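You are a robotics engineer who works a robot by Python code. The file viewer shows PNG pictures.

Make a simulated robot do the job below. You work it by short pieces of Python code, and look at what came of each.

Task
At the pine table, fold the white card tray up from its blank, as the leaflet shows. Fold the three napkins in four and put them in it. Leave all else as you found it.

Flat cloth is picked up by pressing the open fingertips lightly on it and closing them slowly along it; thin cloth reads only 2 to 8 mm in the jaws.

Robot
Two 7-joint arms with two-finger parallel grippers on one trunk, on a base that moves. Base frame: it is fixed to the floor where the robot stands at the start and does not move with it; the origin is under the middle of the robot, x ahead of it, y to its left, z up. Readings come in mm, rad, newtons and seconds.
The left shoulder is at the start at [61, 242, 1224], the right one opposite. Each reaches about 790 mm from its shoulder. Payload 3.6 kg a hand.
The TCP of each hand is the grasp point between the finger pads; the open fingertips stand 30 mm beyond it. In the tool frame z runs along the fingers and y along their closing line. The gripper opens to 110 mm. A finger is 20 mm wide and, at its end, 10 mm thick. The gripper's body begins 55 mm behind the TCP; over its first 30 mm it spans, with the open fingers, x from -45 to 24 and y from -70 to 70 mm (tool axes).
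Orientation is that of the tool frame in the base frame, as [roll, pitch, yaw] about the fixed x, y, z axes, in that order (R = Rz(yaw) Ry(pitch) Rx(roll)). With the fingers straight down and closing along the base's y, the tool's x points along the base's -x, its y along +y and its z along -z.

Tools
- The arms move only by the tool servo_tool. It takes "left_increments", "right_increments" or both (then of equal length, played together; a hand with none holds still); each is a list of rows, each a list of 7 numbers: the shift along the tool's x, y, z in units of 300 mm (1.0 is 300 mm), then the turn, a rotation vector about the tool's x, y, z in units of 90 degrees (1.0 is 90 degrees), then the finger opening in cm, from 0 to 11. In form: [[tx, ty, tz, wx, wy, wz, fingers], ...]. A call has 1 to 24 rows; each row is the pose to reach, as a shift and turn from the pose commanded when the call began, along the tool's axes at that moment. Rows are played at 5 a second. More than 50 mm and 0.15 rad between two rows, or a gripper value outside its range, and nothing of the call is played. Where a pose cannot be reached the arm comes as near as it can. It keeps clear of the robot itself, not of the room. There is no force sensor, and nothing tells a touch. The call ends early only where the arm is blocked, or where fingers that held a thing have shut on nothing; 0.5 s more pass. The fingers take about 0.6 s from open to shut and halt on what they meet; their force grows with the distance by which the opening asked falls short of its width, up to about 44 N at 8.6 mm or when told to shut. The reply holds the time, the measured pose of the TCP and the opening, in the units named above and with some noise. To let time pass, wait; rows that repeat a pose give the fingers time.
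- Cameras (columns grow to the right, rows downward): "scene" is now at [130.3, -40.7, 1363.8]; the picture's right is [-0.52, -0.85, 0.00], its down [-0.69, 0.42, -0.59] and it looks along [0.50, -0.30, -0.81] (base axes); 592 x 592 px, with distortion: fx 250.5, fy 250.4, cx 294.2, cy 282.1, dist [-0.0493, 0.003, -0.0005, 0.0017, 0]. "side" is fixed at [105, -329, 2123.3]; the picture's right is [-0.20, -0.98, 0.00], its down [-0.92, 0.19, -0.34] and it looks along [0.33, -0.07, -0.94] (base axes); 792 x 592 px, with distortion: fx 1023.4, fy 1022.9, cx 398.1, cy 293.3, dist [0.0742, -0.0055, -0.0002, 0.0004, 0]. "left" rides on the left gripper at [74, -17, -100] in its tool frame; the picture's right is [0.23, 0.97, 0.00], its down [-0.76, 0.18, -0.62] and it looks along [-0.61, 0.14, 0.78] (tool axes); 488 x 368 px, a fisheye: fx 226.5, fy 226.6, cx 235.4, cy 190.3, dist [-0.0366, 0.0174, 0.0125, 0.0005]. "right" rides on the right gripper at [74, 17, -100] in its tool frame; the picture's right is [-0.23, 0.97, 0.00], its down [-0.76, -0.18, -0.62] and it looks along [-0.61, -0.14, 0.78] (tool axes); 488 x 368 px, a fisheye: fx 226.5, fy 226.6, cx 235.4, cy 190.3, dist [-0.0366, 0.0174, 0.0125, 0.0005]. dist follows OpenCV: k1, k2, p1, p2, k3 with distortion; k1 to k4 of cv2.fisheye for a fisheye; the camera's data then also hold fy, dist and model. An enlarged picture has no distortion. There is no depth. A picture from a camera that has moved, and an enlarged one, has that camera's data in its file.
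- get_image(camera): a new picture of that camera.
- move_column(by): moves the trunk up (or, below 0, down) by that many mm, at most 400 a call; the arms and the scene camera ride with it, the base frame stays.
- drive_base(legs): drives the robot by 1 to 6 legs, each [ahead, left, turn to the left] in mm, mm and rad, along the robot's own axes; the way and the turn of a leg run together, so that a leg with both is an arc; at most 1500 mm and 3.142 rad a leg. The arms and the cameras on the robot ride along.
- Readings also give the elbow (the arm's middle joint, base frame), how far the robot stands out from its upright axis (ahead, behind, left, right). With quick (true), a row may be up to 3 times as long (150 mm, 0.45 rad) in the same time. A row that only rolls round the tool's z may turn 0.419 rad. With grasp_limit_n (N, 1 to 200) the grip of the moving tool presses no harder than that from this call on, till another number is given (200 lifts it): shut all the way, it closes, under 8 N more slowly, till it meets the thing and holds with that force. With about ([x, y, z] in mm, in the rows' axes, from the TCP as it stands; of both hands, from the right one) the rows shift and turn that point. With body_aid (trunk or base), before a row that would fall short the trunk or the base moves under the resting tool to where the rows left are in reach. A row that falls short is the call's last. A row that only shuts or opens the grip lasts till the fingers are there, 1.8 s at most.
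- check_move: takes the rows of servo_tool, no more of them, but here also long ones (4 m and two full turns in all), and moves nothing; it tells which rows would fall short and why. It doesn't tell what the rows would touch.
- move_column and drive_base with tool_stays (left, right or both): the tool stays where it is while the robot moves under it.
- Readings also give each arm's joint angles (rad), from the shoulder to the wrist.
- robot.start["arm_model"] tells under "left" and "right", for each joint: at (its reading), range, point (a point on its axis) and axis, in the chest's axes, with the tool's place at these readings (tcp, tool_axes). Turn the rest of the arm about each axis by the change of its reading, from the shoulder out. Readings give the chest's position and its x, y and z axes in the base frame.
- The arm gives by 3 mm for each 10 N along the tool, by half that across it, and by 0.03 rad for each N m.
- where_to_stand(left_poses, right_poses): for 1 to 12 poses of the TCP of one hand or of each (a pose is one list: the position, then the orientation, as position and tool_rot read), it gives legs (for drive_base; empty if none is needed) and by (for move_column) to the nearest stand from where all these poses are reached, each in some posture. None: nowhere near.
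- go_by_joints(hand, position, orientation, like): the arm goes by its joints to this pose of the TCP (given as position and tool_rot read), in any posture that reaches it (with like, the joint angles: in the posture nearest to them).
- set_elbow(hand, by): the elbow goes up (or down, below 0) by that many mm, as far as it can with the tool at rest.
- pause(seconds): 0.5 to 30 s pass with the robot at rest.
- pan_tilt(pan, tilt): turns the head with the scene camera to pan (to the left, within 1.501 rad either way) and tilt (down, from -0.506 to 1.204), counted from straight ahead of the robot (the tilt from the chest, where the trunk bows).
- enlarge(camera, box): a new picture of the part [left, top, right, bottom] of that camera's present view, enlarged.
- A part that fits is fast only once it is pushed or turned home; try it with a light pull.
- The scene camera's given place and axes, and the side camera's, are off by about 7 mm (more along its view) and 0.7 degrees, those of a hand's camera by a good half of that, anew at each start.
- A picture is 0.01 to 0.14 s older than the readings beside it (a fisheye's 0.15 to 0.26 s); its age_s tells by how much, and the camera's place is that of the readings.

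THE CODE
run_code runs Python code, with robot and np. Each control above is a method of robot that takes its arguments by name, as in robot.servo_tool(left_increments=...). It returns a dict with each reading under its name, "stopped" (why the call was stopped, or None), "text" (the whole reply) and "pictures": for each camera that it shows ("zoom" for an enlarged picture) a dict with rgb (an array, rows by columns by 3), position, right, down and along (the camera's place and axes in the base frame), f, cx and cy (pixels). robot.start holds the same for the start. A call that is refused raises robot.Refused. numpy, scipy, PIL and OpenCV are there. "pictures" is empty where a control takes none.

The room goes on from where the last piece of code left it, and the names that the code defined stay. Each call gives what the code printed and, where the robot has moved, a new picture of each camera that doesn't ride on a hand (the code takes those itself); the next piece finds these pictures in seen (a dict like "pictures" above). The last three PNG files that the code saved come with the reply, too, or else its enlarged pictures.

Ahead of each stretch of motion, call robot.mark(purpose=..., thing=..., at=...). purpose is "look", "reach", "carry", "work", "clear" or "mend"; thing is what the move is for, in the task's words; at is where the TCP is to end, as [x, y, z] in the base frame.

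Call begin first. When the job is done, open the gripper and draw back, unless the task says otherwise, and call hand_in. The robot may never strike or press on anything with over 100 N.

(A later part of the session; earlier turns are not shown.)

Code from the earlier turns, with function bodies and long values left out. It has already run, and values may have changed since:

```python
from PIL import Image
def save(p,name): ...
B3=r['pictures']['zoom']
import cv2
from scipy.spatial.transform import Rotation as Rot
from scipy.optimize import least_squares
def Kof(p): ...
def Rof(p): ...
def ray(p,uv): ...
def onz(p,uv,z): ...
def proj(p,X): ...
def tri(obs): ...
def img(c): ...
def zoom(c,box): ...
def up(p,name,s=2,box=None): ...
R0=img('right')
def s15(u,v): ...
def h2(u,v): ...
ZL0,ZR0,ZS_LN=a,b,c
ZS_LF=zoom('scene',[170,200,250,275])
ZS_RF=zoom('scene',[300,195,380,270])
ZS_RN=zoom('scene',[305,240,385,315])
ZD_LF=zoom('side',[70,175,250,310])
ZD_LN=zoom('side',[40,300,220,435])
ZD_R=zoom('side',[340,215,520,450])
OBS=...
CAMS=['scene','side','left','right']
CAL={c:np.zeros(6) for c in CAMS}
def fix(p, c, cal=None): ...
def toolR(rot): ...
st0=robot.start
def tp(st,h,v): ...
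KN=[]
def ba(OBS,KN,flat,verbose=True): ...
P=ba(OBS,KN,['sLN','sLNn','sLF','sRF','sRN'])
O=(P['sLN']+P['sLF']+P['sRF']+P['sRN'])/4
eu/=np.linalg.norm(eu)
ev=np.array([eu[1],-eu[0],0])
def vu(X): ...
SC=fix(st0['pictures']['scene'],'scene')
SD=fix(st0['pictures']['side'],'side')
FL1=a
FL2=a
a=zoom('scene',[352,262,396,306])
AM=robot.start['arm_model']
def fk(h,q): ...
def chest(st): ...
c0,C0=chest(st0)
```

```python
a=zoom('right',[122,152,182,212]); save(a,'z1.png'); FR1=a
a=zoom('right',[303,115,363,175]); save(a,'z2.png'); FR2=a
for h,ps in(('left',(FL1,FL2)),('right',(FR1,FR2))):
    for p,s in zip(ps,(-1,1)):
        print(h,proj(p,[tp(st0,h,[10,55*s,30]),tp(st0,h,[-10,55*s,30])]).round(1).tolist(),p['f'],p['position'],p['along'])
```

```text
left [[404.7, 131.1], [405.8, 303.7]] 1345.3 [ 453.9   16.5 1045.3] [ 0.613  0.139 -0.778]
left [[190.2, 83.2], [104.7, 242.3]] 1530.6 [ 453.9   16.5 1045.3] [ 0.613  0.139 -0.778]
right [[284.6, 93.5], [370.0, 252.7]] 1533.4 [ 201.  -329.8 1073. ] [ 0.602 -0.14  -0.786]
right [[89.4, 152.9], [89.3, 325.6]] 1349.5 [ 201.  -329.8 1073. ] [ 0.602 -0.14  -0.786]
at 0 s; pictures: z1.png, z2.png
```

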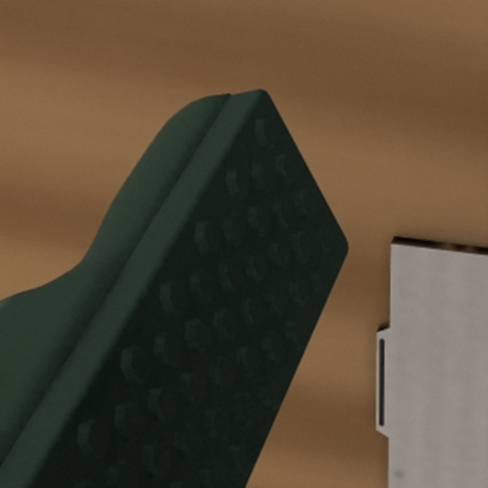

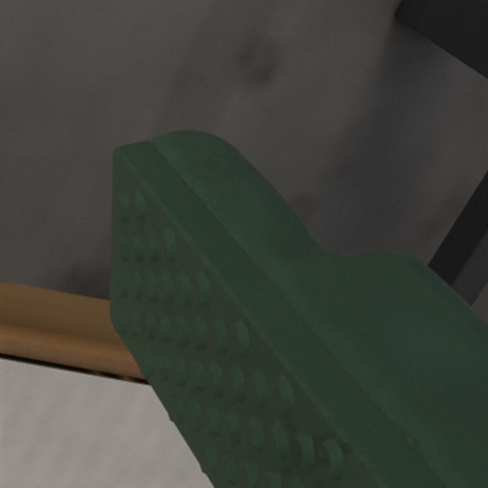

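```python
PAD={'left':[(FL1,(376,143),(1,-1)),(FL1,(377,304),(-1,-1)),(FL2,(150,99),(1,1)),(FL2,(71,248),(-1,1))],
     'right':[(FR1,(265,88),(1,-1)),(FR1,(349,247),(-1,-1)),(FR2,(113,148),(1,1)),(FR2,(111,317),(-1,1))]}
MOUNT={}
for h in PAD:
    def res(v):
        r=[]
        for p,uv,(sx,sy) in PAD[h]: r+=list((proj(fix(p,h,v[:6]),tp(st0,h,[sx*v[6],55*sy,30]))[0]-uv)/2)
        return np.r_[r,v[:3]/np.array([2.7,2.7,4]),v[3:6]/0.005,(v[6]-9.5)/1]
    s=least_squares(res,np.r_[np.zeros(6),9.5],x_scale=[1,1,1,.002,.002,.002,1]); MOUNT[h]=s.x[:6]; print(h,s.x[:3],np.degrees(s.x[3:6]),s.x[6],s.fun[:8].round(1), CAL[h])
def ba2():
    names=list(OBS); X0=np.array([P[n] for n in names])
    def res(v):
        cal={c:v[6*i:6*i+6] for i,c in enumerate(CAMS)}; off={'left':v[24:30],'right':v[30:36]}; X=v[36:].reshape(-1,3); r=[]
        for i,n in enumerate(names):
            for c,p,uv in OBS[n]:
                if n=='oLN' and c=='left': continue
                x=cal[c]+(off[c] if c in off else 0)
                r+=list((proj(fix(p,c,x),X[i])[0]-uv)/0.8)
        for h in PAD:
            for p,uv,(sx,sy) in PAD[h]: r+=list((proj(fix(p,h,cal[h]),tp(st0,h,[sx*9.3,55*sy,30]))[0]-uv)/2)
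            r+=list(off[h][:3]/2.0)+list(off[h][3:]/0.004)
        for c in CAMS:
            k=1 if c in('scene','side') else 0.6
            r+=list(cal[c][:3]/(np.array([4.5,4.5,7])*k))+list(cal[c][3:]/(0.008*k))
        z=np.array([X[names.index(n),2] for n in ['sLN','sLNn','sLF','sRF','sRN']]); r+=list((z-z.mean())/0.2)
        z2=np.array([X[names.index(n),2] for n in ['iLN','iRN','wLN','wRN','wLF','wRF']]); r+=list((z2-z.mean())/2)
        return np.array(r)
    s=least_squares(res,np.r_[np.zeros(36),X0.ravel()],x_scale=np.r_[np.tile([1,1,1,.002,.002,.002],6),np.ones(X0.size)])
    for i,c in enumerate(CAMS): CAL[c]=s.x[6*i:6*i+6].copy(); print(c,CAL[c][:3],np.degrees(CAL[c][3:]))
    print(s.cost,s.x[24:36])
    return dict(zip(names,s.x[36:].reshape(-1,3)))
P=ba2()
O=(P['sLN']+P['sLF']+P['sRF']+P['sRN'])/4
eu=(P['sLN']+P['sLF']-P['sRF']-P['sRN']); eu[2]=0; eu/=np.linalg.norm(eu); ev=np.array([eu[1],-eu[0],0])
TH=np.arctan2(ev[1],ev[0]); print(O,TH)
for n in P: print(n,vu(P[n])[0])
```

```text
left [ 3.016 -0.586 -0.838] [ 0.053  0.163 -0.256] 9.44961237864079 [-0.4 -0.   0.4  0.3 -0.1 -0.   0.2 -0.3] [-0.067 -2.84   1.817  0.005  0.002 -0.003]
right [-0.167 -0.294  5.702] [-0.006  0.09  -0.33 ] 9.447349161364228 [ 0.   0.7  0.2 -0.4  0.1 -0.6 -0.4  0.3] [-0.786  2.966 -0.529 -0.005 -0.001 -0.002]
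scene [-1.485  2.561 -6.001] [-0.789 -0.185  0.133]
side [-2.223 -1.452  0.628] [ 0.506 -0.44   0.569]
left [ 2.311 -0.405 -0.666] [ 0.133  0.394 -0.189]
right [-0.051 -0.76   5.669] [-0.195  0.056 -0.345]
20.819157716191263 [-0.884 -2.244  2.277  0.001  0.002  0.002  0.02   2.012 -2.268 -0.005  0.    -0.003]
[ 579.888 -249.811  800.921] -0.42141512178741397
sLN [-54.1 131.6 800.9]
sLNn [-72.  131.6 800.9]
sLF [ 54.1 131.5 800.9]
sRF [  54.1 -131.6  800.9]
sRN [ -54.1 -131.5  800.9]
iLN [-96.2 288.2 801.6]
oLN [-102.4  211.8  800.4]
e1LN [-156.3  232.1  800.3]
e2LN [-167.3  207.   800.8]
wLN [-173.8  135.6  800.4]
e1LF [155.8 231.3 802.7]
e2LF [167.4 206.8 801.6]
wLF [174.4 135.  801.1]
oLF [102.5 211.2 801.8]
iLF [ 95.6 288.4 801.5]
wRF [ 174.  -135.8  801.4]
e2RF [ 167.4 -207.9  801.6]
e1RF [ 156.  -232.3  802.2]
oRF [ 103.  -212.3  801.4]
iRF [  95.3 -289.   801.5]
iRN [ -95.  -289.   799.5]
oRN [-102.3 -212.3  800. ]
wRN [-174.  -135.6  800.5]
at 0 s; pictures: none, as the robot has not moved
```

```python
RW=np.array([[ev[0],eu[0],0],[ev[1],eu[1],0],[0,0,1]]); OW=np.array([O[0],O[1],0.])
def w2b(X): return np.array(X,float)@RW.T+OW
def b2w(X): return (np.array(X,float)-OW)@RW
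RD=np.diag([-1.,1,-1])
def Rx(a): return Rot.from_euler('x',a,degrees=True).as_matrix()
def Ry(a): return Rot.from_euler('y',a,degrees=True).as_matrix()
def Rz(a): return Rot.from_euler('z',a,degrees=True).as_matrix()
def ori(psi,ax=0,ay=0): return Rx(ax)@Ry(ay)@Rz(psi)@RD   # in the work frame
def ik(h,pc,Rc,q0,it=60,wn=0.0):
    q=np.array(q0,float); lo,hi=np.array(AM[h]['range']).T
    for _ in range(it):
        p,R,pts,axs=fk(h,q)
        e=np.r_[(pc-p)/300,Rot.from_matrix(Rc@R.T).as_rotvec()]
        if np.linalg.norm(e)<1e-4: break
        J=np.vstack([np.cross(axs,p-pts).T/300,axs.T])
        m=np.minimum(q-lo,hi-q); W=np.diag(np.clip(m/0.4,0.05,1))
        dq=W@J.T@np.linalg.solve(J@W@J.T+1e-3*np.eye(6),e)
        dq*=min(1,0.2/np.abs(dq).max()); q=np.clip(q+dq,lo,hi)
    return q,np.linalg.norm(e[:3])*300,np.degrees(np.linalg.norm(e[3:]))
def virt(h,q0,poses,D=455,dz=0):
    q=np.array(q0); p0,R0_,_,_=fk(h,q)
    for pw,Rw in poses:
        pc=C0.T@(np.array(pw)+[D,0,0]-c0-[0,0,dz]); Rc=C0.T@Rw
        p0,R0_,_,_=fk(h,q); rv=Rot.from_matrix(Rc@R0_.T).as_rotvec()
        for s in np.linspace(0,1,11)[1:]:
            q,e1,e2=ik(h,p0+(pc-p0)*s,Rot.from_rotvec(rv*s).as_matrix()@R0_,q)
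        print(h,pw,q.round(2),round(e1,1),round(e2,1),'elbow',(c0+[0,0,dz]+C0@fk(h,q)[2][3]).round())
    return q
for D in (455,):
    virt('left',st0['left_joint angles'],[([-125,60,830],ori(-90,0,-3)),([120,60,830],ori(-90,0,3)),([120,200,850],ori(-45)),([0,235,830],ori(0)),([0,90,930],ori(0)),([0,60,830],ori(0))],D)
    virt('right',st0['right_joint angles'],[([0,-70,830],ori(0)),([120,-200,850],ori(0)),([-120,-200,850],ori(0)),([0,-235,830],ori(0)),([0,-90,930],ori(0))],D)
    q=np.array(st0['right_joint angles']); q[4]+=np.pi; q[5]*=-1; q[6]+=np.pi
    virt('right',q,[([0,-70,830],ori(0)),([0,-70,830],ori(90)),([120,-200,850],ori(0)),([-120,-200,850],ori(0)),([0,-235,830],ori(0)),([0,-90,930],ori(0))],D)
```

```text
left [-125, 60, 830] [ 0.83  0.42 -1.37  1.99  1.45 -2.09  0.57] 0.0 0.0 elbow [ 260.  343. 1004.]
left [120, 60, 830] [ 1.18 -0.06 -1.1   0.6   1.46 -1.75 -0.45] 0.0 0.0 elbow [ 339.  198. 1085.]
left [120, 200, 850] [ 1.09  0.37 -1.02  1.06  1.54 -1.87  0.36] 0.0 0.0 elbow [ 317.  330. 1066.]
left [0, 235, 830] [ 0.84  0.71 -1.04  1.69  1.56 -1.88  1.41] 0.0 0.0 elbow [ 239.  427. 1044.]
left [0, 90, 930] [ 1.15  0.42 -1.21  1.73  1.87 -2.18  1.94] 0.0 0.0 elbow [ 321.  343. 1081.]
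left [0, 60, 830] [ 0.95  0.28 -1.2   1.5   1.51 -1.98  1.72] 0.0 0.0 elbow [ 296.  302. 1026.]
right [0, -70, 830] [-1.15  2.57  0.84  1.72 -1.87  0.95 -1.94] 190.9 23.5 elbow [ 328. -393. 1287.]
right [120, -200, 850] [-1.15  2.57  0.72  1.25 -1.38  0.96 -2.71] 162.8 18.4 elbow [ 327. -395. 1284.]
right [-120, -200, 850] [-1.15  2.57  0.55  2.18 -2.21  0.84 -1.63] 34.1 4.8 elbow [ 326. -399. 1281.]
right [0, -235, 830] [-1.15  2.57  0.55  1.71 -1.66  0.73 -2.26] 67.0 8.1 elbow [ 326. -399. 1281.]
right [0, -90, 930] [-1.15  2.57  0.99  1.79 -1.82  1.21 -2.14] 98.4 13.4 elbow [ 328. -391. 1291.]
right [0, -70, 830] [-1.15  2.57  0.84  1.72  1.78 -0.95  1.71] 190.9 23.5 elbow [ 328. -393. 1287.]
right [0, -70, 830] [-1.15  2.57  0.84  1.72  1.78 -0.95  0.14] 190.8 23.5 elbow [ 328. -393. 1287.]
right [120, -200, 850] [-1.15  2.57  0.72  1.25  2.27 -0.96  0.94] 162.9 18.4 elbow [ 327. -395. 1284.]
right [-120, -200, 850] [-1.15  2.57  0.55  2.18  1.37 -0.84  1.95] 34.2 4.8 elbow [ 326. -399. 1281.]
right [0, -235, 830] [-1.15  2.57  0.55  1.71  1.86 -0.73  1.26] 67.0 8.1 elbow [ 326. -399. 1281.]
right [0, -90, 930] [-1.15  2.57  0.99  1.79  1.99 -1.21  1.67] 98.4 13.4 elbow [ 328. -391. 1291.]
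at 0 s; pictures: none, as the robot has not moved
```

```python
ST=dict(st0)
def upd(r):
    for k,v in r.items():
        if k not in('pictures',): ST[k]=v
    if r.get('stopped'): print('STOPPED:',r['stopped'])
    return r
def pose(h):
    return b2w(ST[h+'_position']), RW.T@toolR(ST[h+'_tool_rot'])
def show():
    for h in('left','right'):
        p,R=pose(h); print(h,p.round(1),'z',R[:,2].round(3),'y',R[:,1].round(3),'w',ST[h+'_gripper_width'],'q',np.round(ST[h+'_joint angles'],2))
    x,y,t=ST['robot x, y, heading']; print('robot',b2w([x,y,0]).round(1),round(t-TH,3),'t',ST['t'])
def leg_to(pw,dth=0):
    x,y,t=ST['robot x, y, heading']; d=w2b([pw[0],pw[1],0])[:2]-[x,y]
    d=Rz(-np.degrees(t))[:2,:2]@d; th=TH+dth-t
    if abs(th)>1e-4:
        V=np.array([[np.sin(th),-(1-np.cos(th))],[1-np.cos(th),np.sin(th)]])/th; d=np.linalg.solve(V,d)
    return [float(d[0]),float(d[1]),float(th)]
lg=leg_to([-450,0]); print(lg)
robot.mark(purpose="reach",thing="white card tray blank",at=w2b([0,-63,900]).tolist())
r=upd(robot.drive_base(legs=[lg])); print(r['text'])
r=upd(robot.pan_tilt(pan=0.0,tilt=0.95)); show()
```

```text
[182.45947085600466, -30.179576102014337, -0.41841512178741397]
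t: 2.7
left_position: [667.0, -249.1, 946.4]
left_tool_rot: [-3.138, 0.007, 2.726]
left_gripper_width: 109.9
left_joint angles: [1.274, 0.154, -1.203, 1.276, 1.812, -2.115, 1.735]
left_elbow: [599.0, 32.1, 1107.9]
right_position: [281.2, -494.2, 971.2]
right_tool_rot: [3.135, -0.005, 2.721]
right_gripper_width: 109.9
right_joint angles: [-0.124, 1.866, -0.18, 2.499, -2.089, 1.278, -2.515]
right_elbow: [53.1, -606.1, 1300.0]
trunk travel left (down, up): [-339.0, 424.0]
robot x, y, heading: [173.1, -64.2, -0.413]
stands out: [580.0, 330.0, 340.0, 620.0]
chest position: [208.6, -83.7, 1225.5]
chest axes: [[0.9095, -0.3996, -0.1147], [0.4023, 0.9155, 0.0005], [0.1048, -0.0466, 0.9934]]
head pan, tilt: [-0.548, 0.946]
left [ 79.8  36.9 946.1] z [ 0.007 -0.004 -1.   ] y [-0.008  1.    -0.004] w 109.9 q [ 1.27  0.15 -1.2   1.28  1.81 -2.12  1.74]
right [-172.2 -344.8  971.2] z [-0.005  0.005 -1.   ] y [-0.002  1.     0.005] w 109.9 q [-0.12  1.87 -0.18  2.5  -2.09  1.28 -2.52]
robot [-447.1    3.     0. ] 0.008 t 4.1
at 4 s; pictures: scene, side
```

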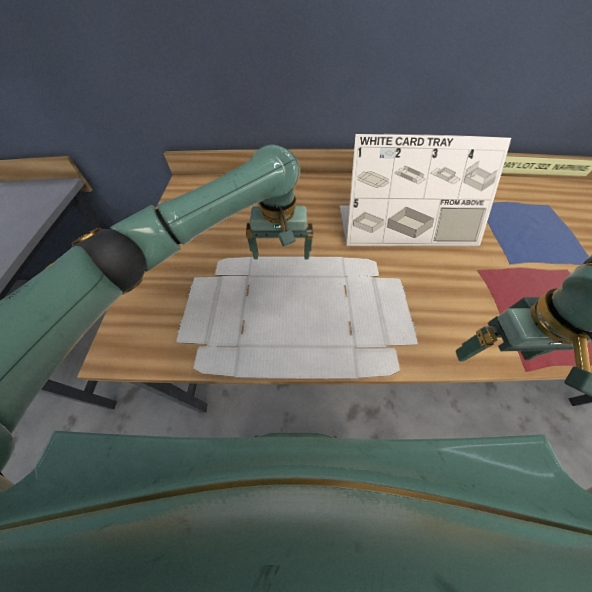

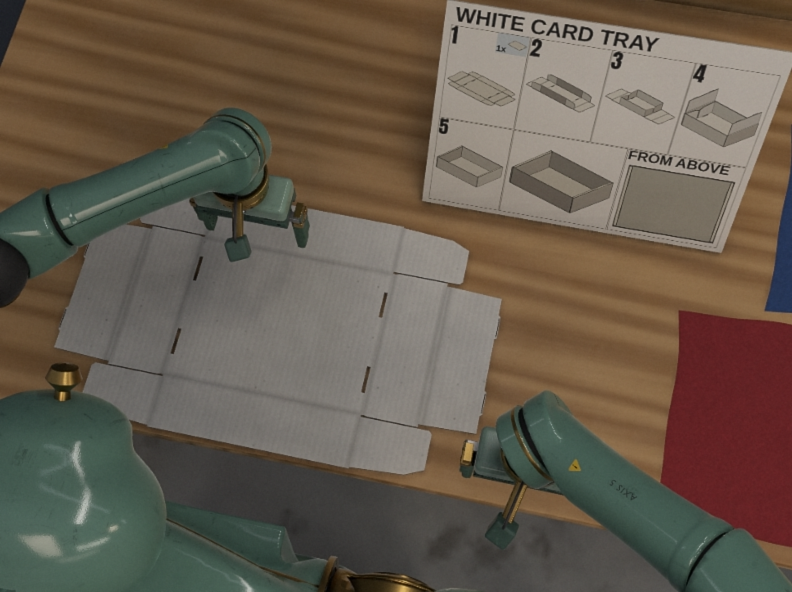

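```python
ZT=799.5  # table top (estimate)
BOX=dict(v=0.,u=0.,yaw=0.,z=801.,wN=0.,wF=0.,eLN=0.,eLF=0.,eRN=0.,eRF=0.,oL=0.,oR=0.,sL=0.,sR=0.,iL=0.,iR=0.)
HV=102.; HE=135.; HO=136.5; HS=211.8; HI=218.8
def hinge(p,ax,a):
    R=Rot.from_rotvec(np.array(ax,float)*np.radians(a)).as_matrix(); T=np.eye(4); T[:3,:3]=R; T[:3,3]=p-R@p; return T
def panels(B):
    T0=np.eye(4); T0[:3,:3]=Rz(B['yaw']); T0[:3,3]=[B['v'],B['u'],B['z']]; out={}
    out['base']=(T0,[(-HV,-135.5),(HV,-135.5),(HV,135.5),(-HV,135.5)])
    for nf,sv in(('N',-1),('F',1)):
        Tw=T0@hinge(np.array([sv*HV,0,0.]),[0,-sv,0],B['w'+nf]); out['w'+nf]=(Tw,[(sv*HV,-135.5),(sv*174,-135.5),(sv*174,135.5),(sv*HV,135.5)])
        for lr,su in(('L',1),('R',-1)):
            out['e'+lr+nf]=(Tw@hinge(np.array([0,su*HE,0.]),[su,0,0],B['e'+lr+nf]),[(sv*a,su*b) for a,b in[(104.5,135),(172.5,135),(167.4,207.3),(156,232),(108.5,232),(104.5,228)]])
            out['s'+lr+nf+'slot']=(T0,[(sv*a,su*b) for a,b in[(35.7,129.3),(72.4,129.3),(72.4,133.8),(35.7,133.8)]])
    for lr,su in(('L',1),('R',-1)):
        To=T0@hinge(np.array([0,su*HO,0.]),[su,0,0],B['o'+lr]); out['o'+lr]=(To,[(-102.6,su*HO),(102.6,su*HO),(102.6,su*HS),(-102.6,su*HS)])
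        Ts=To@hinge(np.array([0,su*HS,0.]),[su,0,0],B['s'+lr]); out['s'+lr]=(Ts,[(-98.5,su*HS),(98.5,su*HS),(98,su*HI),(-98,su*HI)])
        Ti=Ts@hinge(np.array([0,su*HI,0.]),[su,0,0],B['i'+lr]); out['i'+lr]=(Ti,[(a,su*b) for a,b in[(-98,HI),(98,HI),(95.4,288.8),(71.5,288.8),(69,291.6),(38.3,291.6),(36,288.8),(-36,288.8),(-38.3,291.6),(-69,291.6),(-71.5,288.8),(-95.4,288.8)]])
    return out
def ppt(B,name,a,b,c=0):
    return (panels(B)[name][0]@np.array([a,b,c,1.]))[:3]
def overlay(p,cam,B,name,s=1.5,pts=None):
    q=fix(p,cam); a=cv2.resize(p['rgb'],None,fx=s,fy=s,interpolation=cv2.INTER_CUBIC)
    if B is not None:
      for n,(T,poly) in panels(B).items():
        poly=np.array(poly,float); dense=np.vstack([np.linspace(poly[i],poly[(i+1)%len(poly)],6) for i in range(len(poly))])
        X=(np.c_[dense,np.zeros(len(dense)),np.ones(len(dense))]@T.T)[:,:3]
        Xb=w2b(X)
        if ((Xb-q['position'])@q['along']).min()<10: continue
        uv=(proj(q,Xb)+0.5)*s-0.5
        cv2.polylines(a,[np.round(np.clip(uv,-5000,5000)*16).astype(np.int32)],False,(255,40,40),1,cv2.LINE_AA,4)
    if pts is not None:
        for uv in (proj(q,w2b(pts))+0.5)*s-0.5: cv2.circle(a,(int(round(uv[0])),int(round(uv[1]))),3,(0,255,255),1)
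    Image.fromarray(a).save(name)
def zat(cam,Xw,half):
    p=fix(img(cam),cam); uv=proj(p,w2b(Xw))[0]; H,Wd=p['rgb'].shape[:2]
    hx=half*(Wd/H if cam=='side' else 1)
    u=np.clip(uv[0],hx,Wd-hx); v=np.clip(uv[1],half,H-half)
    return zoom(cam,[u-hx,v-half,u+hx,v+half])
def W(p,cam,uv,z): return b2w(onz(fix(p,cam),uv,z))
def T3(*obs):
    X,e=tri([(fix(p,c),uv) for p,c,uv in obs]); return b2w(X).round(1),e
a=zoom('scene',[170,190,430,400]); overlay(a,'scene',BOX,'z1.png'); A1=a
a=img('left'); overlay(a,'left',BOX,'z2.png',2); A2=a
a=img('right'); overlay(a,'right',BOX,'z3.png',2); A3=a
```

```text
at 4 s; pictures: z1.png, z2.png, z3.png
```

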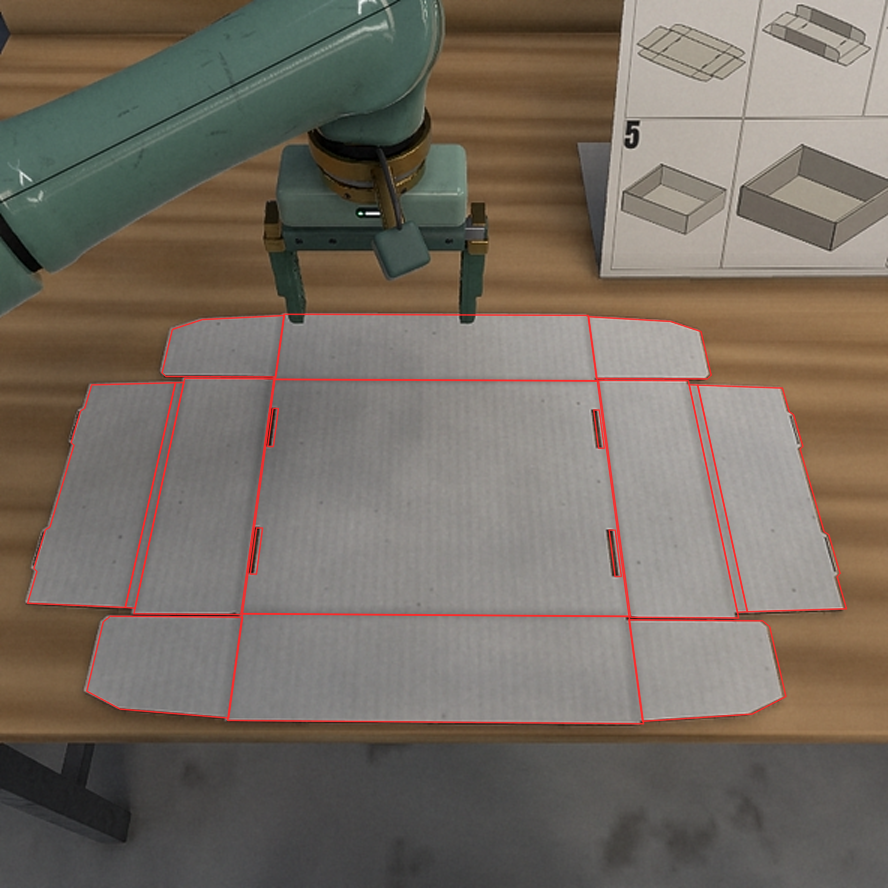

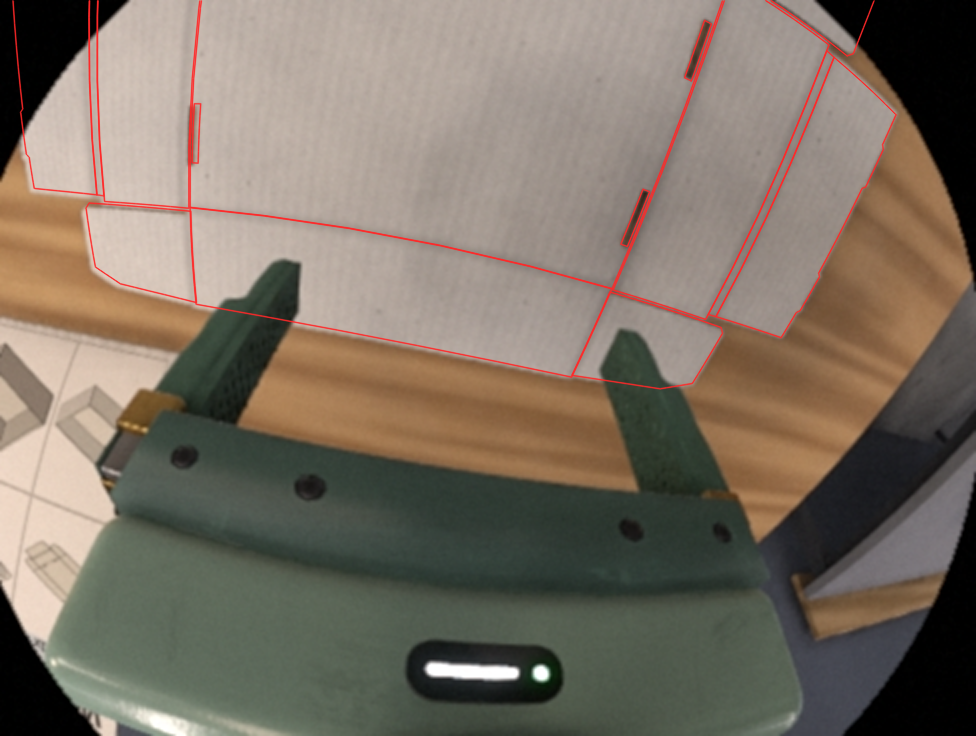

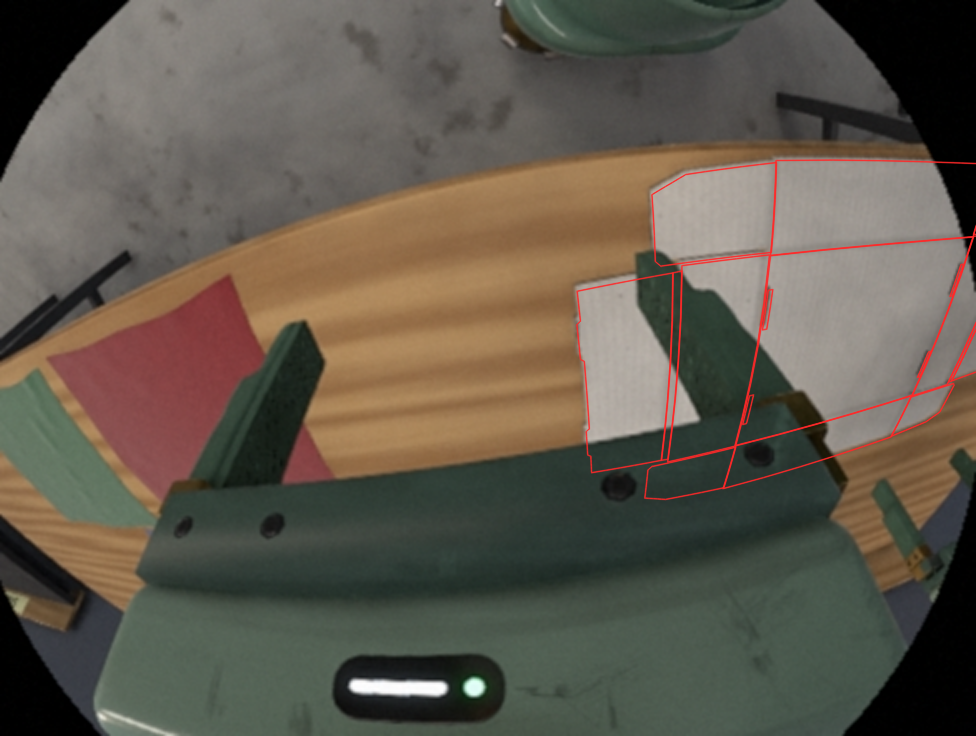

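```python
from scipy.spatial.transform import Slerp
CMD={h:[*pose(h),11.0*10] for h in('left','right')}   # commanded pose in W: pos, R, opening mm
def place(pt,R,toolpt): return np.array(pt,float)-R@np.array(toolpt,float)
def rows_of(h,seq):
    p0,R0_,_=CMD[h]
    return [list(map(float,np.r_[R0_.T@(p-p0)/300,Rot.from_matrix(R0_.T@R).as_rotvec()/(np.pi/2),np.clip(w,0,110)/10])) for p,R,w in seq]
def path(h,wps,step=40,ang=0.13,smooth=0,n=None,start=None,ease=True):
    """waypoints (pos,R,w) -> rows' poses; corners rounded by smooth mm"""
    K=[tuple(CMD[h]) if start is None else start]+[(np.array(p,float),R,w) for p,R,w in wps]
    D=[];S=[0.]
    for a,b in zip(K[:-1],K[1:]):
        rv=Rot.from_matrix(a[1].T@b[1]).as_rotvec(); L=max(np.linalg.norm(b[0]-a[0])/step,np.linalg.norm(rv)/ang,1e-3)
        m=max(2,int(L*20))
        for s in np.arange(m)/m: D.append((a[0]+(b[0]-a[0])*s,a[1]@Rot.from_rotvec(rv*s).as_matrix(),a[2]+(b[2]-a[2])*s)); S.append(S[-1]+L/m)
    D.append(K[-1]); S=np.array(S); Pp=np.array([d[0] for d in D]); Ww=np.array([d[2] for d in D],float)
    sl=Slerp(S,Rot.from_matrix([d[1] for d in D]))
    N=n or max(1,int(np.ceil(S[-1]*(1.12 if ease and S[-1]>2 else 1)-1e-6))); t=np.arange(1,N+1)/N
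    if ease and N>2: t=t-0.12*np.sin(2*np.pi*t)/(2*np.pi)
    out=[]
    for s in np.clip(t*S[-1],0,S[-1]):
        hw=min(smooth/step,s,S[-1]-s); ss=s+np.linspace(-hw,hw,9)
        out.append((np.array([np.interp(ss,S,Pp[:,i]).mean() for i in range(3)]),sl(s).as_matrix(),float(np.interp(s,S,Ww))))
    return out
def pad_(a,n): return a+[a[-1]]*(n-len(a))
def run(left=None,right=None,check=False,quiet=False,**kw):
    n=max(len(left or []),len(right or [])); S={h:pad_(list(s),n) for h,s in(('left',left),('right',right)) if s}
    nch=int(np.ceil(n/24)); sz=int(np.ceil(n/nch))
    if check:
        idx=np.unique(np.linspace(0,n-1,min(n,24)).round().astype(int))
        r=robot.check_move(**{h+'_increments':rows_of(h,[S[h][i] for i in idx]) for h in S}); print(n,'rows:',r['text'][:900]); return r
    for i in range(0,n,sz):
        r=upd(robot.servo_tool(**{h+'_increments':rows_of(h,S[h][i:i+sz]) for h in S},**kw))
        for h in S: CMD[h]=list(S[h][i:i+sz][-1])
        bad=r.get('stopped') or 'short' in r['text']
        if bad:
            print(r['text']); 
            for h in S: CMD[h][:2]=pose(h)
            raise RuntimeError('move ended early')
    if not quiet: err()
    return r
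def err():
    for h in('left','right'):
        p,R=pose(h); print(h,p.round(1),'err',(p-CMD[h][0]).round(1),np.degrees(Rot.from_matrix(R@CMD[h][1].T).as_rotvec()).round(2),'w',ST[h+'_gripper_width'],'q',np.round(ST[h+'_joint angles'],2))
def mark(purpose,thing,pw): robot.mark(purpose=purpose,thing=thing,at=[float(x) for x in w2b(pw)])
RF=ori(-90,0,3)
pF=place([181,70,ZT+14],RF,[0,55,30]); print(pF)
sL=path('left',[(pF,RF,110)]); run(left=sL,check=True)
run(left=[(place([176,70,ZT],RF,[0,55,30]),RF,110)],check=True)
```

```text
[127.645  70.    846.337]
14 rows: every row is in reach
1 rows: every row is in reach
at 4 s; pictures: scene, side
```

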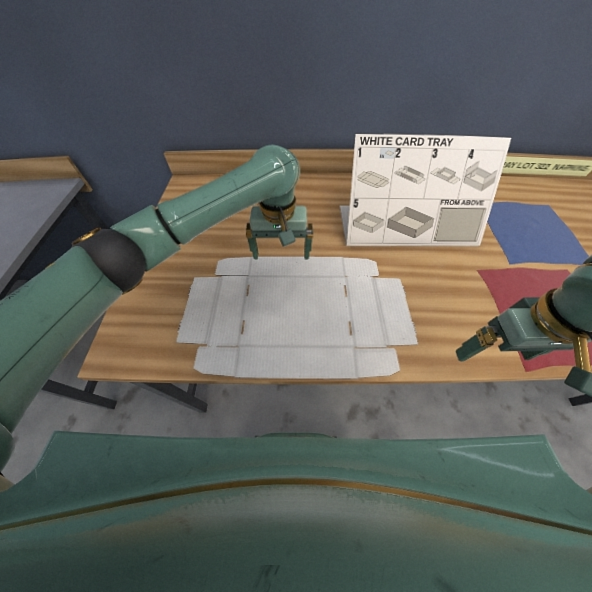

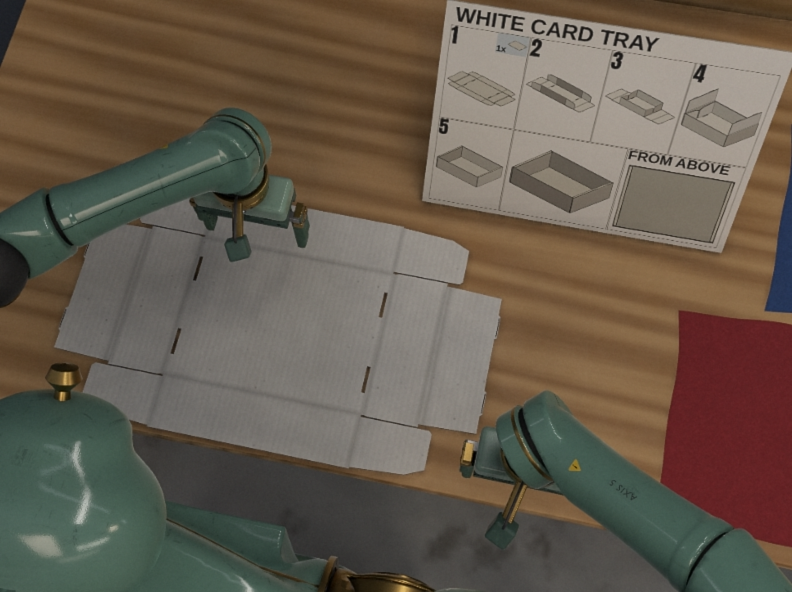

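```python
mark("reach","far long wall of the tray",pF)
run(left=sL)
def gbj(h,pw,Rw,like):
    r=upd(robot.go_by_joints(hand=h,position=[float(x) for x in w2b(pw)],orientation=[float(x) for x in Rot.from_matrix(RW@Rw).as_euler('xyz')],like=[float(x) for x in like]))
    CMD[h][:2]=[np.array(pw,float),Rw]; return r
mark("reach","base of the tray, to hold it down",[0,-68,900])
r=gbj('right',[0,-68,900],ori(0),[1.05,0.45,-1.2,1.65,1.7,-2.05,1.8]); print(r['text']); err()
a=img('left'); overlay(a,'left',BOX,'z2.png',2); A2=a
a=img('right'); overlay(a,'right',BOX,'z3.png',2); A3=a
```

```text
left [127.6  69.4 846.3] err [-0.  -0.6 -0. ] [-0.   -0.1  -0.25] w 109.9 q [ 1.19 -0.01 -1.1   0.7   1.51 -1.81 -0.39]
right [-172.2 -344.9  971.4] err [ 0.  -0.1  0.2] [0. 0. 0.] w 109.9 q [-0.13  1.87 -0.18  2.5  -2.09  1.28 -2.52]
t: 12.0
left_position: [724.7, -238.6, 846.5]
left_tool_rot: [-3.093, 0.0, 1.149]
left_gripper_width: 109.9
left_joint angles: [1.187, -0.01, -1.105, 0.695, 1.503, -1.812, -0.391]
left_elbow: [569.0, -9.0, 1086.9]
right_position: [552.2, -311.5, 899.8]
right_tool_rot: [3.136, 0.004, 2.723]
right_gripper_width: 109.9
right_joint angles: [1.129, 0.38, -1.286, 1.689, 1.759, -2.059, 1.906]
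right_elbow: [331.0, -499.0, 1073.2]
trunk travel left (down, up): [-339.0, 424.0]
robot x, y, heading: [173.1, -64.2, -0.413]
stands out: [650.0, 330.0, 300.0, 400.0]
chest position: [209.0, -83.1, 1226.3]
chest axes: [[0.9095, -0.3995, -0.1146], [0.4022, 0.9156, 0.0001], [0.1049, -0.0462, 0.9934]]
head pan, tilt: [0.002, 0.948]
left [127.6  69.5 846.5] err [-0.1 -0.5  0.2] [-0.   -0.22 -0.02] w 109.9 q [ 1.19 -0.01 -1.1   0.7   1.5  -1.81 -0.39]
right [ -0.  -67.6 899.8] err [-0.   0.4 -0.2] [ 0.32 -0.23  0.16] w 109.9 q [ 1.13  0.38 -1.29  1.69  1.76 -2.06  1.91]
at 12 s; pictures: scene, side, z2.png, z3.png
```

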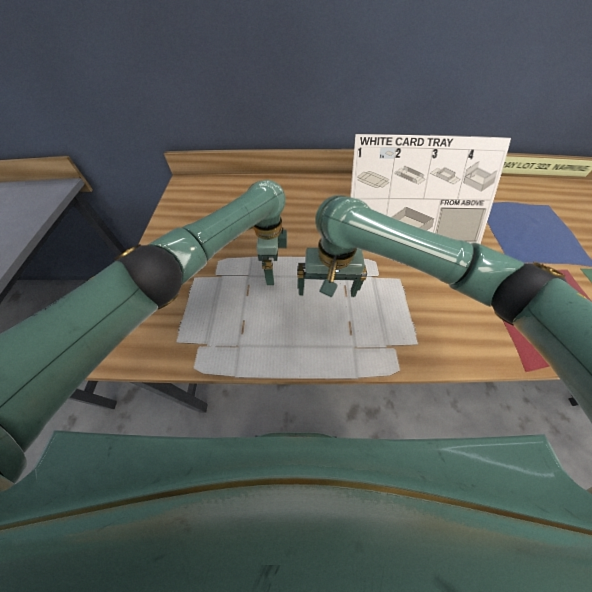

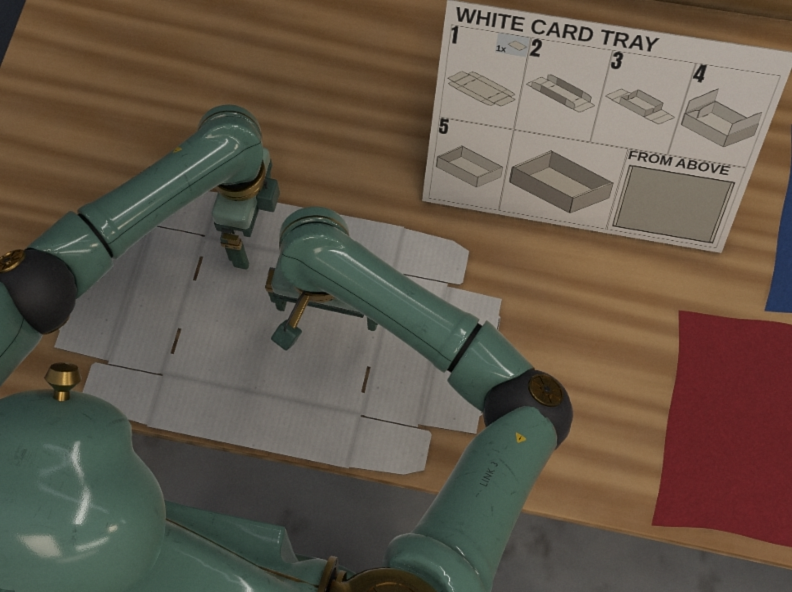

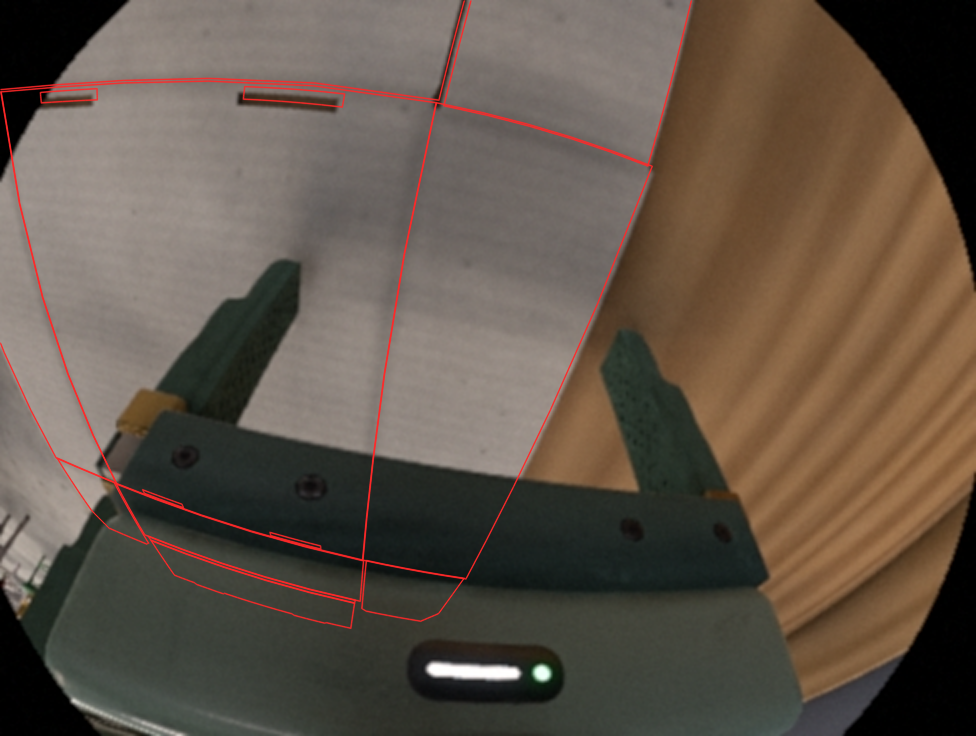

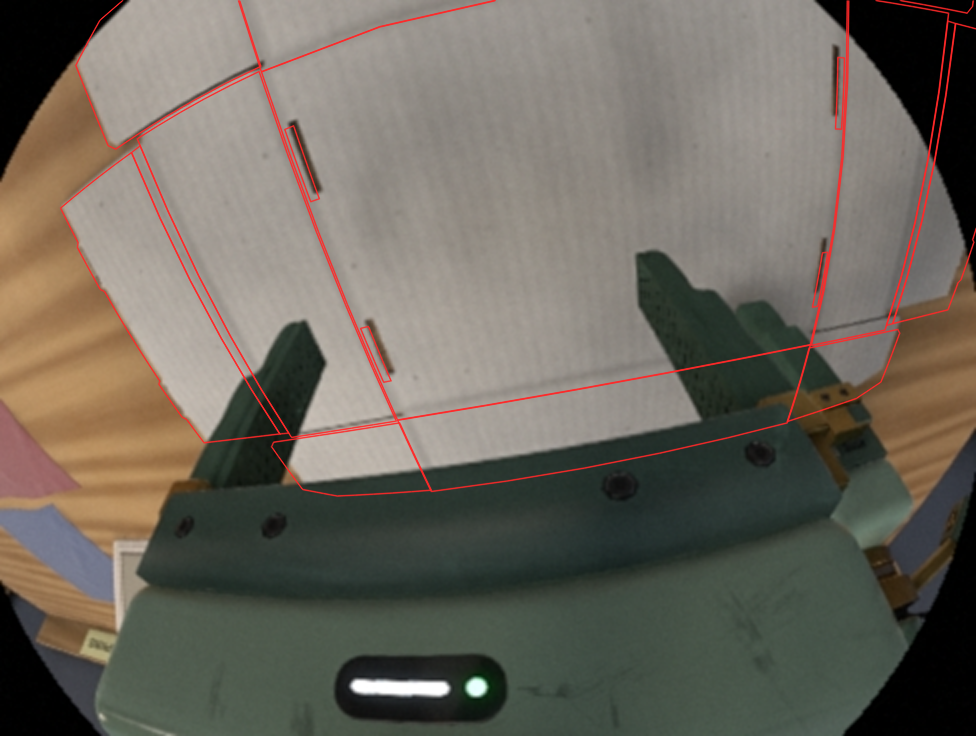

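```python
A1=zoom('left',[105,30,235,110]); overlay(A1,'left',BOX,'z1.png',2); up(A1,'z1.png',2)
A2=zoom('left',[260,60,370,215]); up(A2,'z2.png',2)
A3=zoom('right',[110,20,240,220]); up(A3,'z3.png',2)
```

```text
at 12 s; pictures: z1.png, z2.png, z3.png
```

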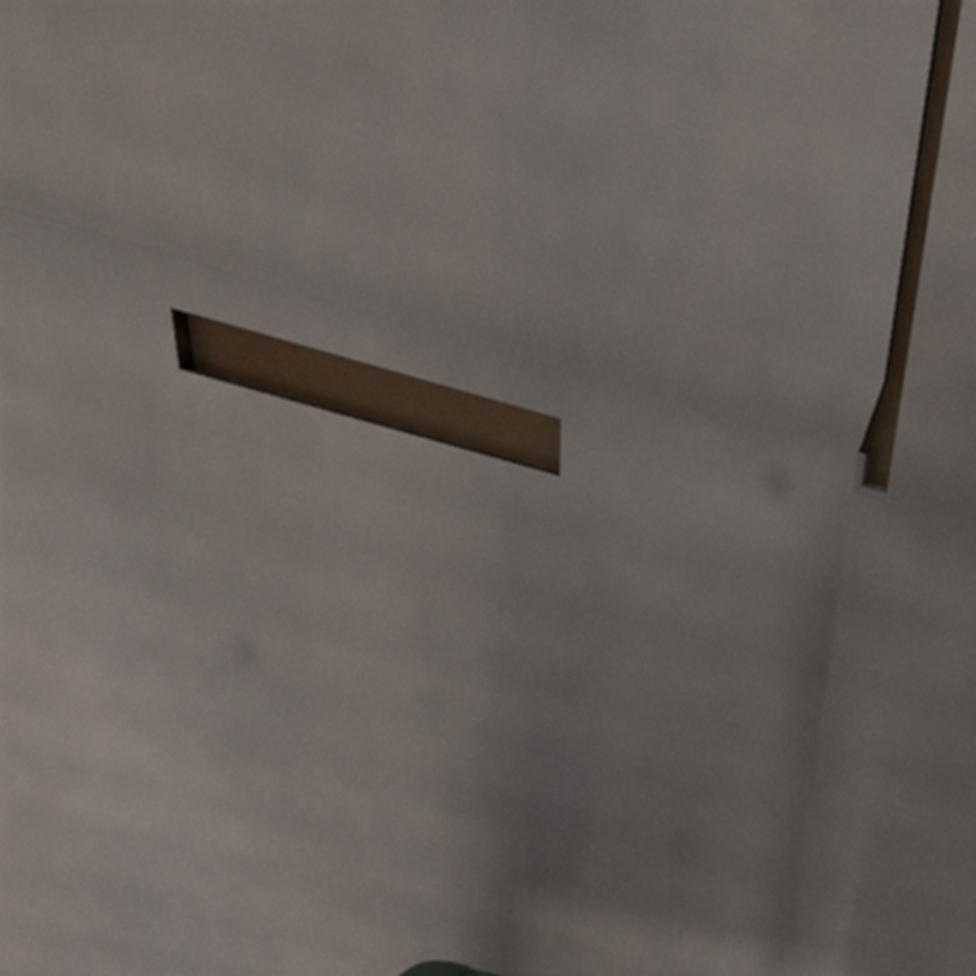

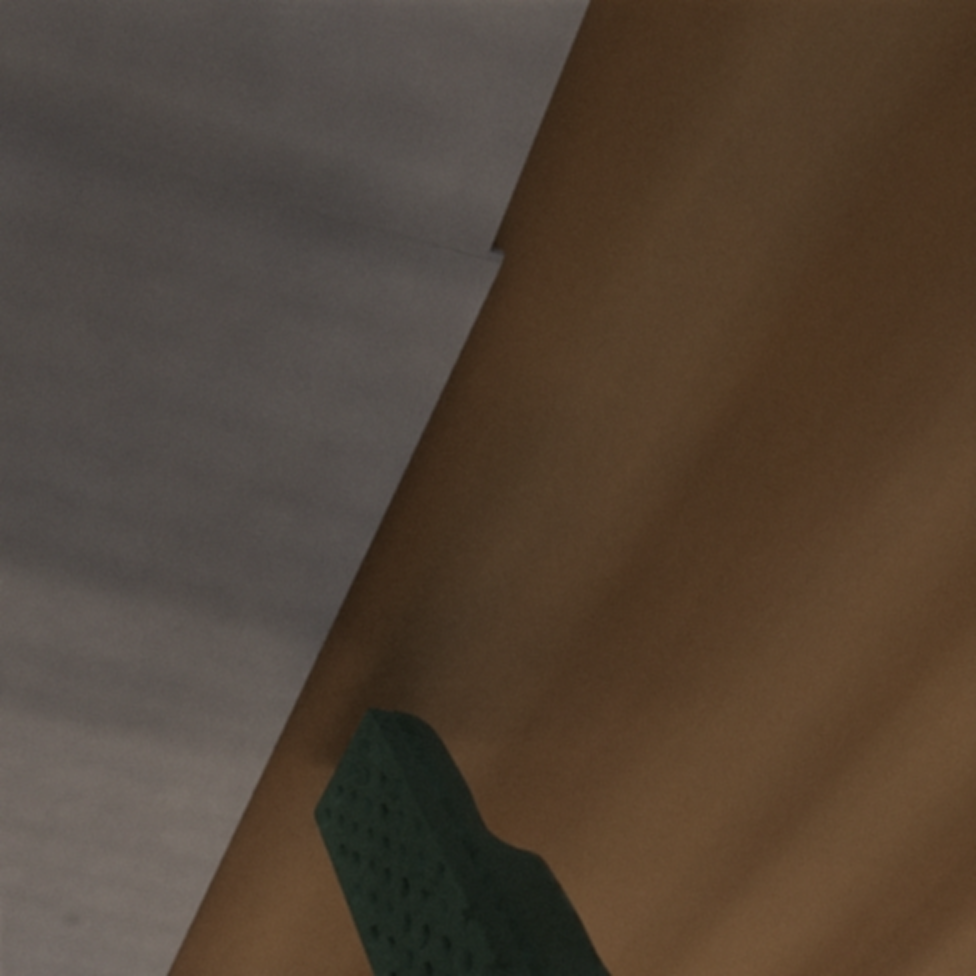

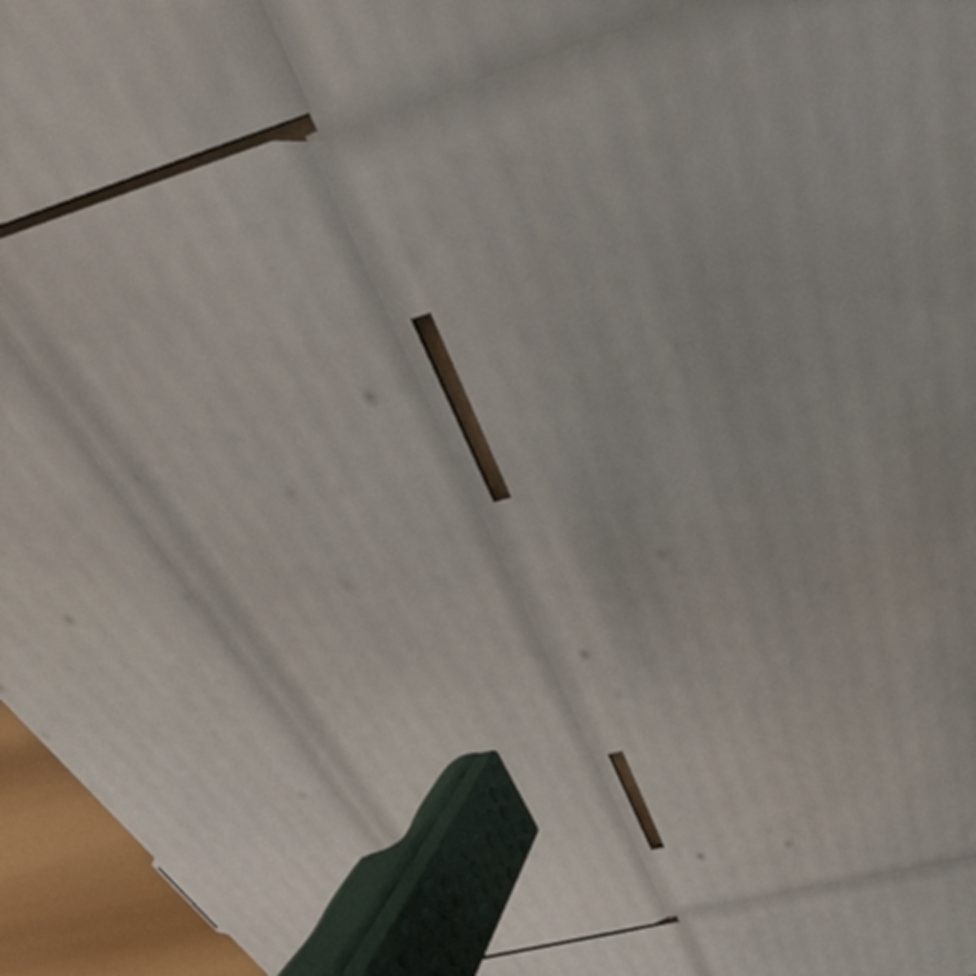

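```python
def fitbox(obs,free,B0=None,prior=None,verbose=True):
    """obs: (pic,cam,uv,panel,a,b)"""
    B0=dict(BOX if B0 is None else B0)
    def mk(x): B=dict(B0); B.update(zip(free,x)); return B
    def res(x):
        B=mk(x); r=[]
        for p,c,uv,n,a,b in obs: r+=list(proj(fix(p,c),w2b(ppt(B,n,a,b)))[0]-uv)
        for k,s in (prior or {}).items(): r.append((B[k]-B0[k])/s)
        return np.array(r)
    s=least_squares(res,[B0[k] for k in free]); B=mk(s.x)
    if verbose: print({k:round(float(B[k]),2) for k in free},'res',s.fun.round(1))
    return B
BL=fitbox([(A1,'left',h2(171,307),'base',35.7,133.8),(A1,'left',h2(180,369),'base',35.7,129.3),(A1,'left',h2(561,420),'base',72.4,133.8),(A1,'left',h2(560,476),'base',72.4,129.3),
 (A1,'left',h2(888,491),'base',104.5,135),(A2,'left',h2(503,253),'wF',174,135.5),(A2,'left',h2(70,918),'base',0,0)][:6],['v','u','z','yaw'])
print(W(A2,'left',[h2(503,253),h2(330,630),h2(168,975)],BL['z']))
BR=fitbox([(A3,'right',h2(411,319),'base',-72.4,-133.8),(A3,'right',h2(431,313),'base',-72.4,-129.3),(A3,'right',h2(494,502),'base',-35.7,-133.8),(A3,'right',h2(511,497),'base',-35.7,-129.3),
 (A3,'right',h2(608,754),'base',35.7,-133.8),(A3,'right',h2(622,751),'base',35.7,-129.3),(A3,'right',h2(652,850),'base',72.4,-133.8),(A3,'right',h2(664,847),'base',72.4,-129.3),(A3,'right',h2(310,113),'base',-104.5,-135),(A3,'right',h2(677,917),'base',104.5,-135)],['v','u','z','yaw'])
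```

```text
{'v': 0.65, 'u': -2.23, 'z': 804.51, 'yaw': 0.35} res [-0.1  0.7 -0.2 -0.7  0.5 -0.6  0.7 -1.2 -1.3  2.3  0.5 -0.7]
[[173.783 134.179 804.511]
 [174.522  85.067 804.511]
 [174.954  13.738 804.511]]
{'v': -3.84, 'u': 2.44, 'z': 798.17, 'yaw': 0.74} res [-0.1 -0.2 -0.4 -0.2 -0.3 -0.4 -0.1 -0.3 -0.3 -0.2 -0.1 -0.2 -0.6 -0.4 -0.  -0.2  0.8  0.5  1.2  1.7]
at 12 s; pictures: none, as the robot has not moved
```

```python
def mv(h,p=None,R=None,w=None,d=None):
    c=CMD[h]; pp=np.array(c[0] if p is None else p,float)+(0 if d is None else np.array(d,float))
    return (pp,c[1] if R is None else R,c[2] if w is None else w)
mark("reach","base of the tray, to hold it down",[-4,-64,826])
sR=path('right',[([-4,-64,829.5],ori(0),80)],step=22)
sL=path('left',[(place([179,70,805],RF,[0,55,30]),RF,110)],n=len(sR))
run(left=sL,right=sR)
zr=zl=None
for i in range(6):
    eL=pose('left')[0][2]-CMD['left'][0][2]; eR=pose('right')[0][2]-CMD['right'][0][2]
    l=[mv('left',d=[0,0,-1.2])] if eL<0.7 else None
    r_=[mv('right',d=[0,0,-1.5])] if eR<1.8 else None
    if not l and not r_: break
    run(left=l,right=r_)
```

```text
left [125.5  69.5 838.2] err [-0.2 -0.5  0.4] [-0.   -0.22 -0.14] w 109.9 q [ 1.18 -0.01 -1.11  0.68  1.49 -1.79 -0.41]
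right [ -3.4 -64.3 830.8] err [ 0.6 -0.3  1.3] [-0.09 -0.    0.1 ] w 79.9 q [ 1.    0.34 -1.3   1.56  1.55 -1.92  1.76]
left [125.4  69.8 837.5] err [-0.2 -0.2  0.9] [-0.   -0.22 -0.02] w 109.9 q [ 1.18 -0.02 -1.11  0.68  1.48 -1.78 -0.41]
right [ -3.5 -64.1 830.6] err [ 0.5 -0.1  2.6] [-0.38 -0.12  0.16] w 79.9 q [ 1.    0.34 -1.3   1.56  1.55 -1.92  1.76]
at 14 s; pictures: scene, side
```

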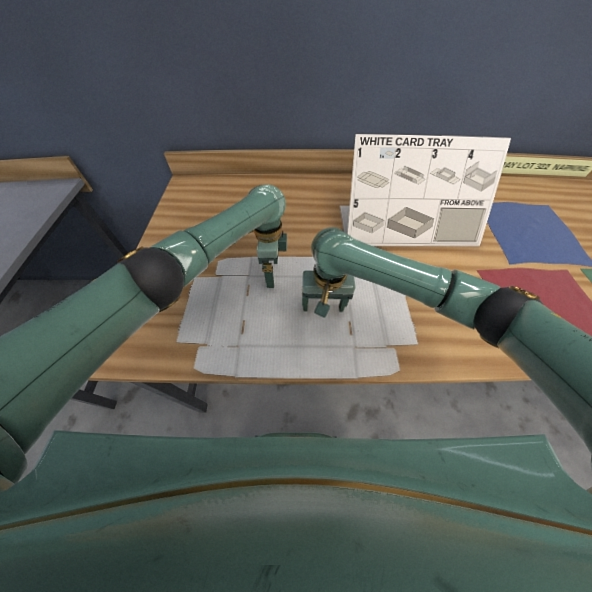

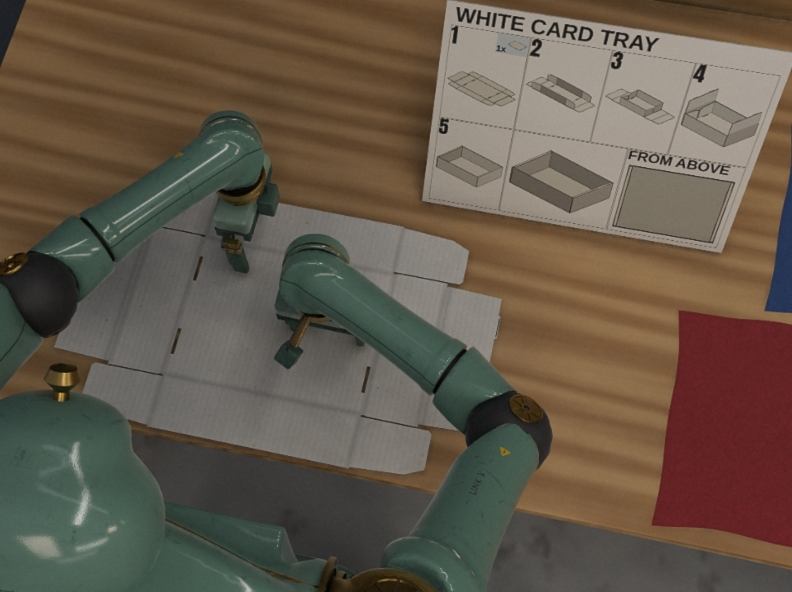

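```python
mark("work","far long wall of the tray",CMD['left'][0]+[-2,0,-1])
run(left=[mv('left',d=[-2,0,-1.0])])
A2=zoom('left',[275,140,345,210]); up(A2,'z2.png',2)
A1=zoom('left',[80,0,240,100]); 
print(W(A2,'left',[(200,100)],804.5))
```

```text
left [124.3  69.9 837.1] err [ 0.7 -0.1  1.5] [-0.11 -0.62  0.04] w 109.9 q [ 1.17 -0.   -1.11  0.71  1.48 -1.78 -0.4 ]
right [ -3.4 -64.1 830.5] err [ 0.6 -0.1  2.5] [-0.49 -0.12  0.16] w 79.9 q [ 1.    0.33 -1.3   1.56  1.55 -1.92  1.76]
[[170.767  88.89  804.5  ]]
at 14 s; pictures: scene, side, z2.png
```

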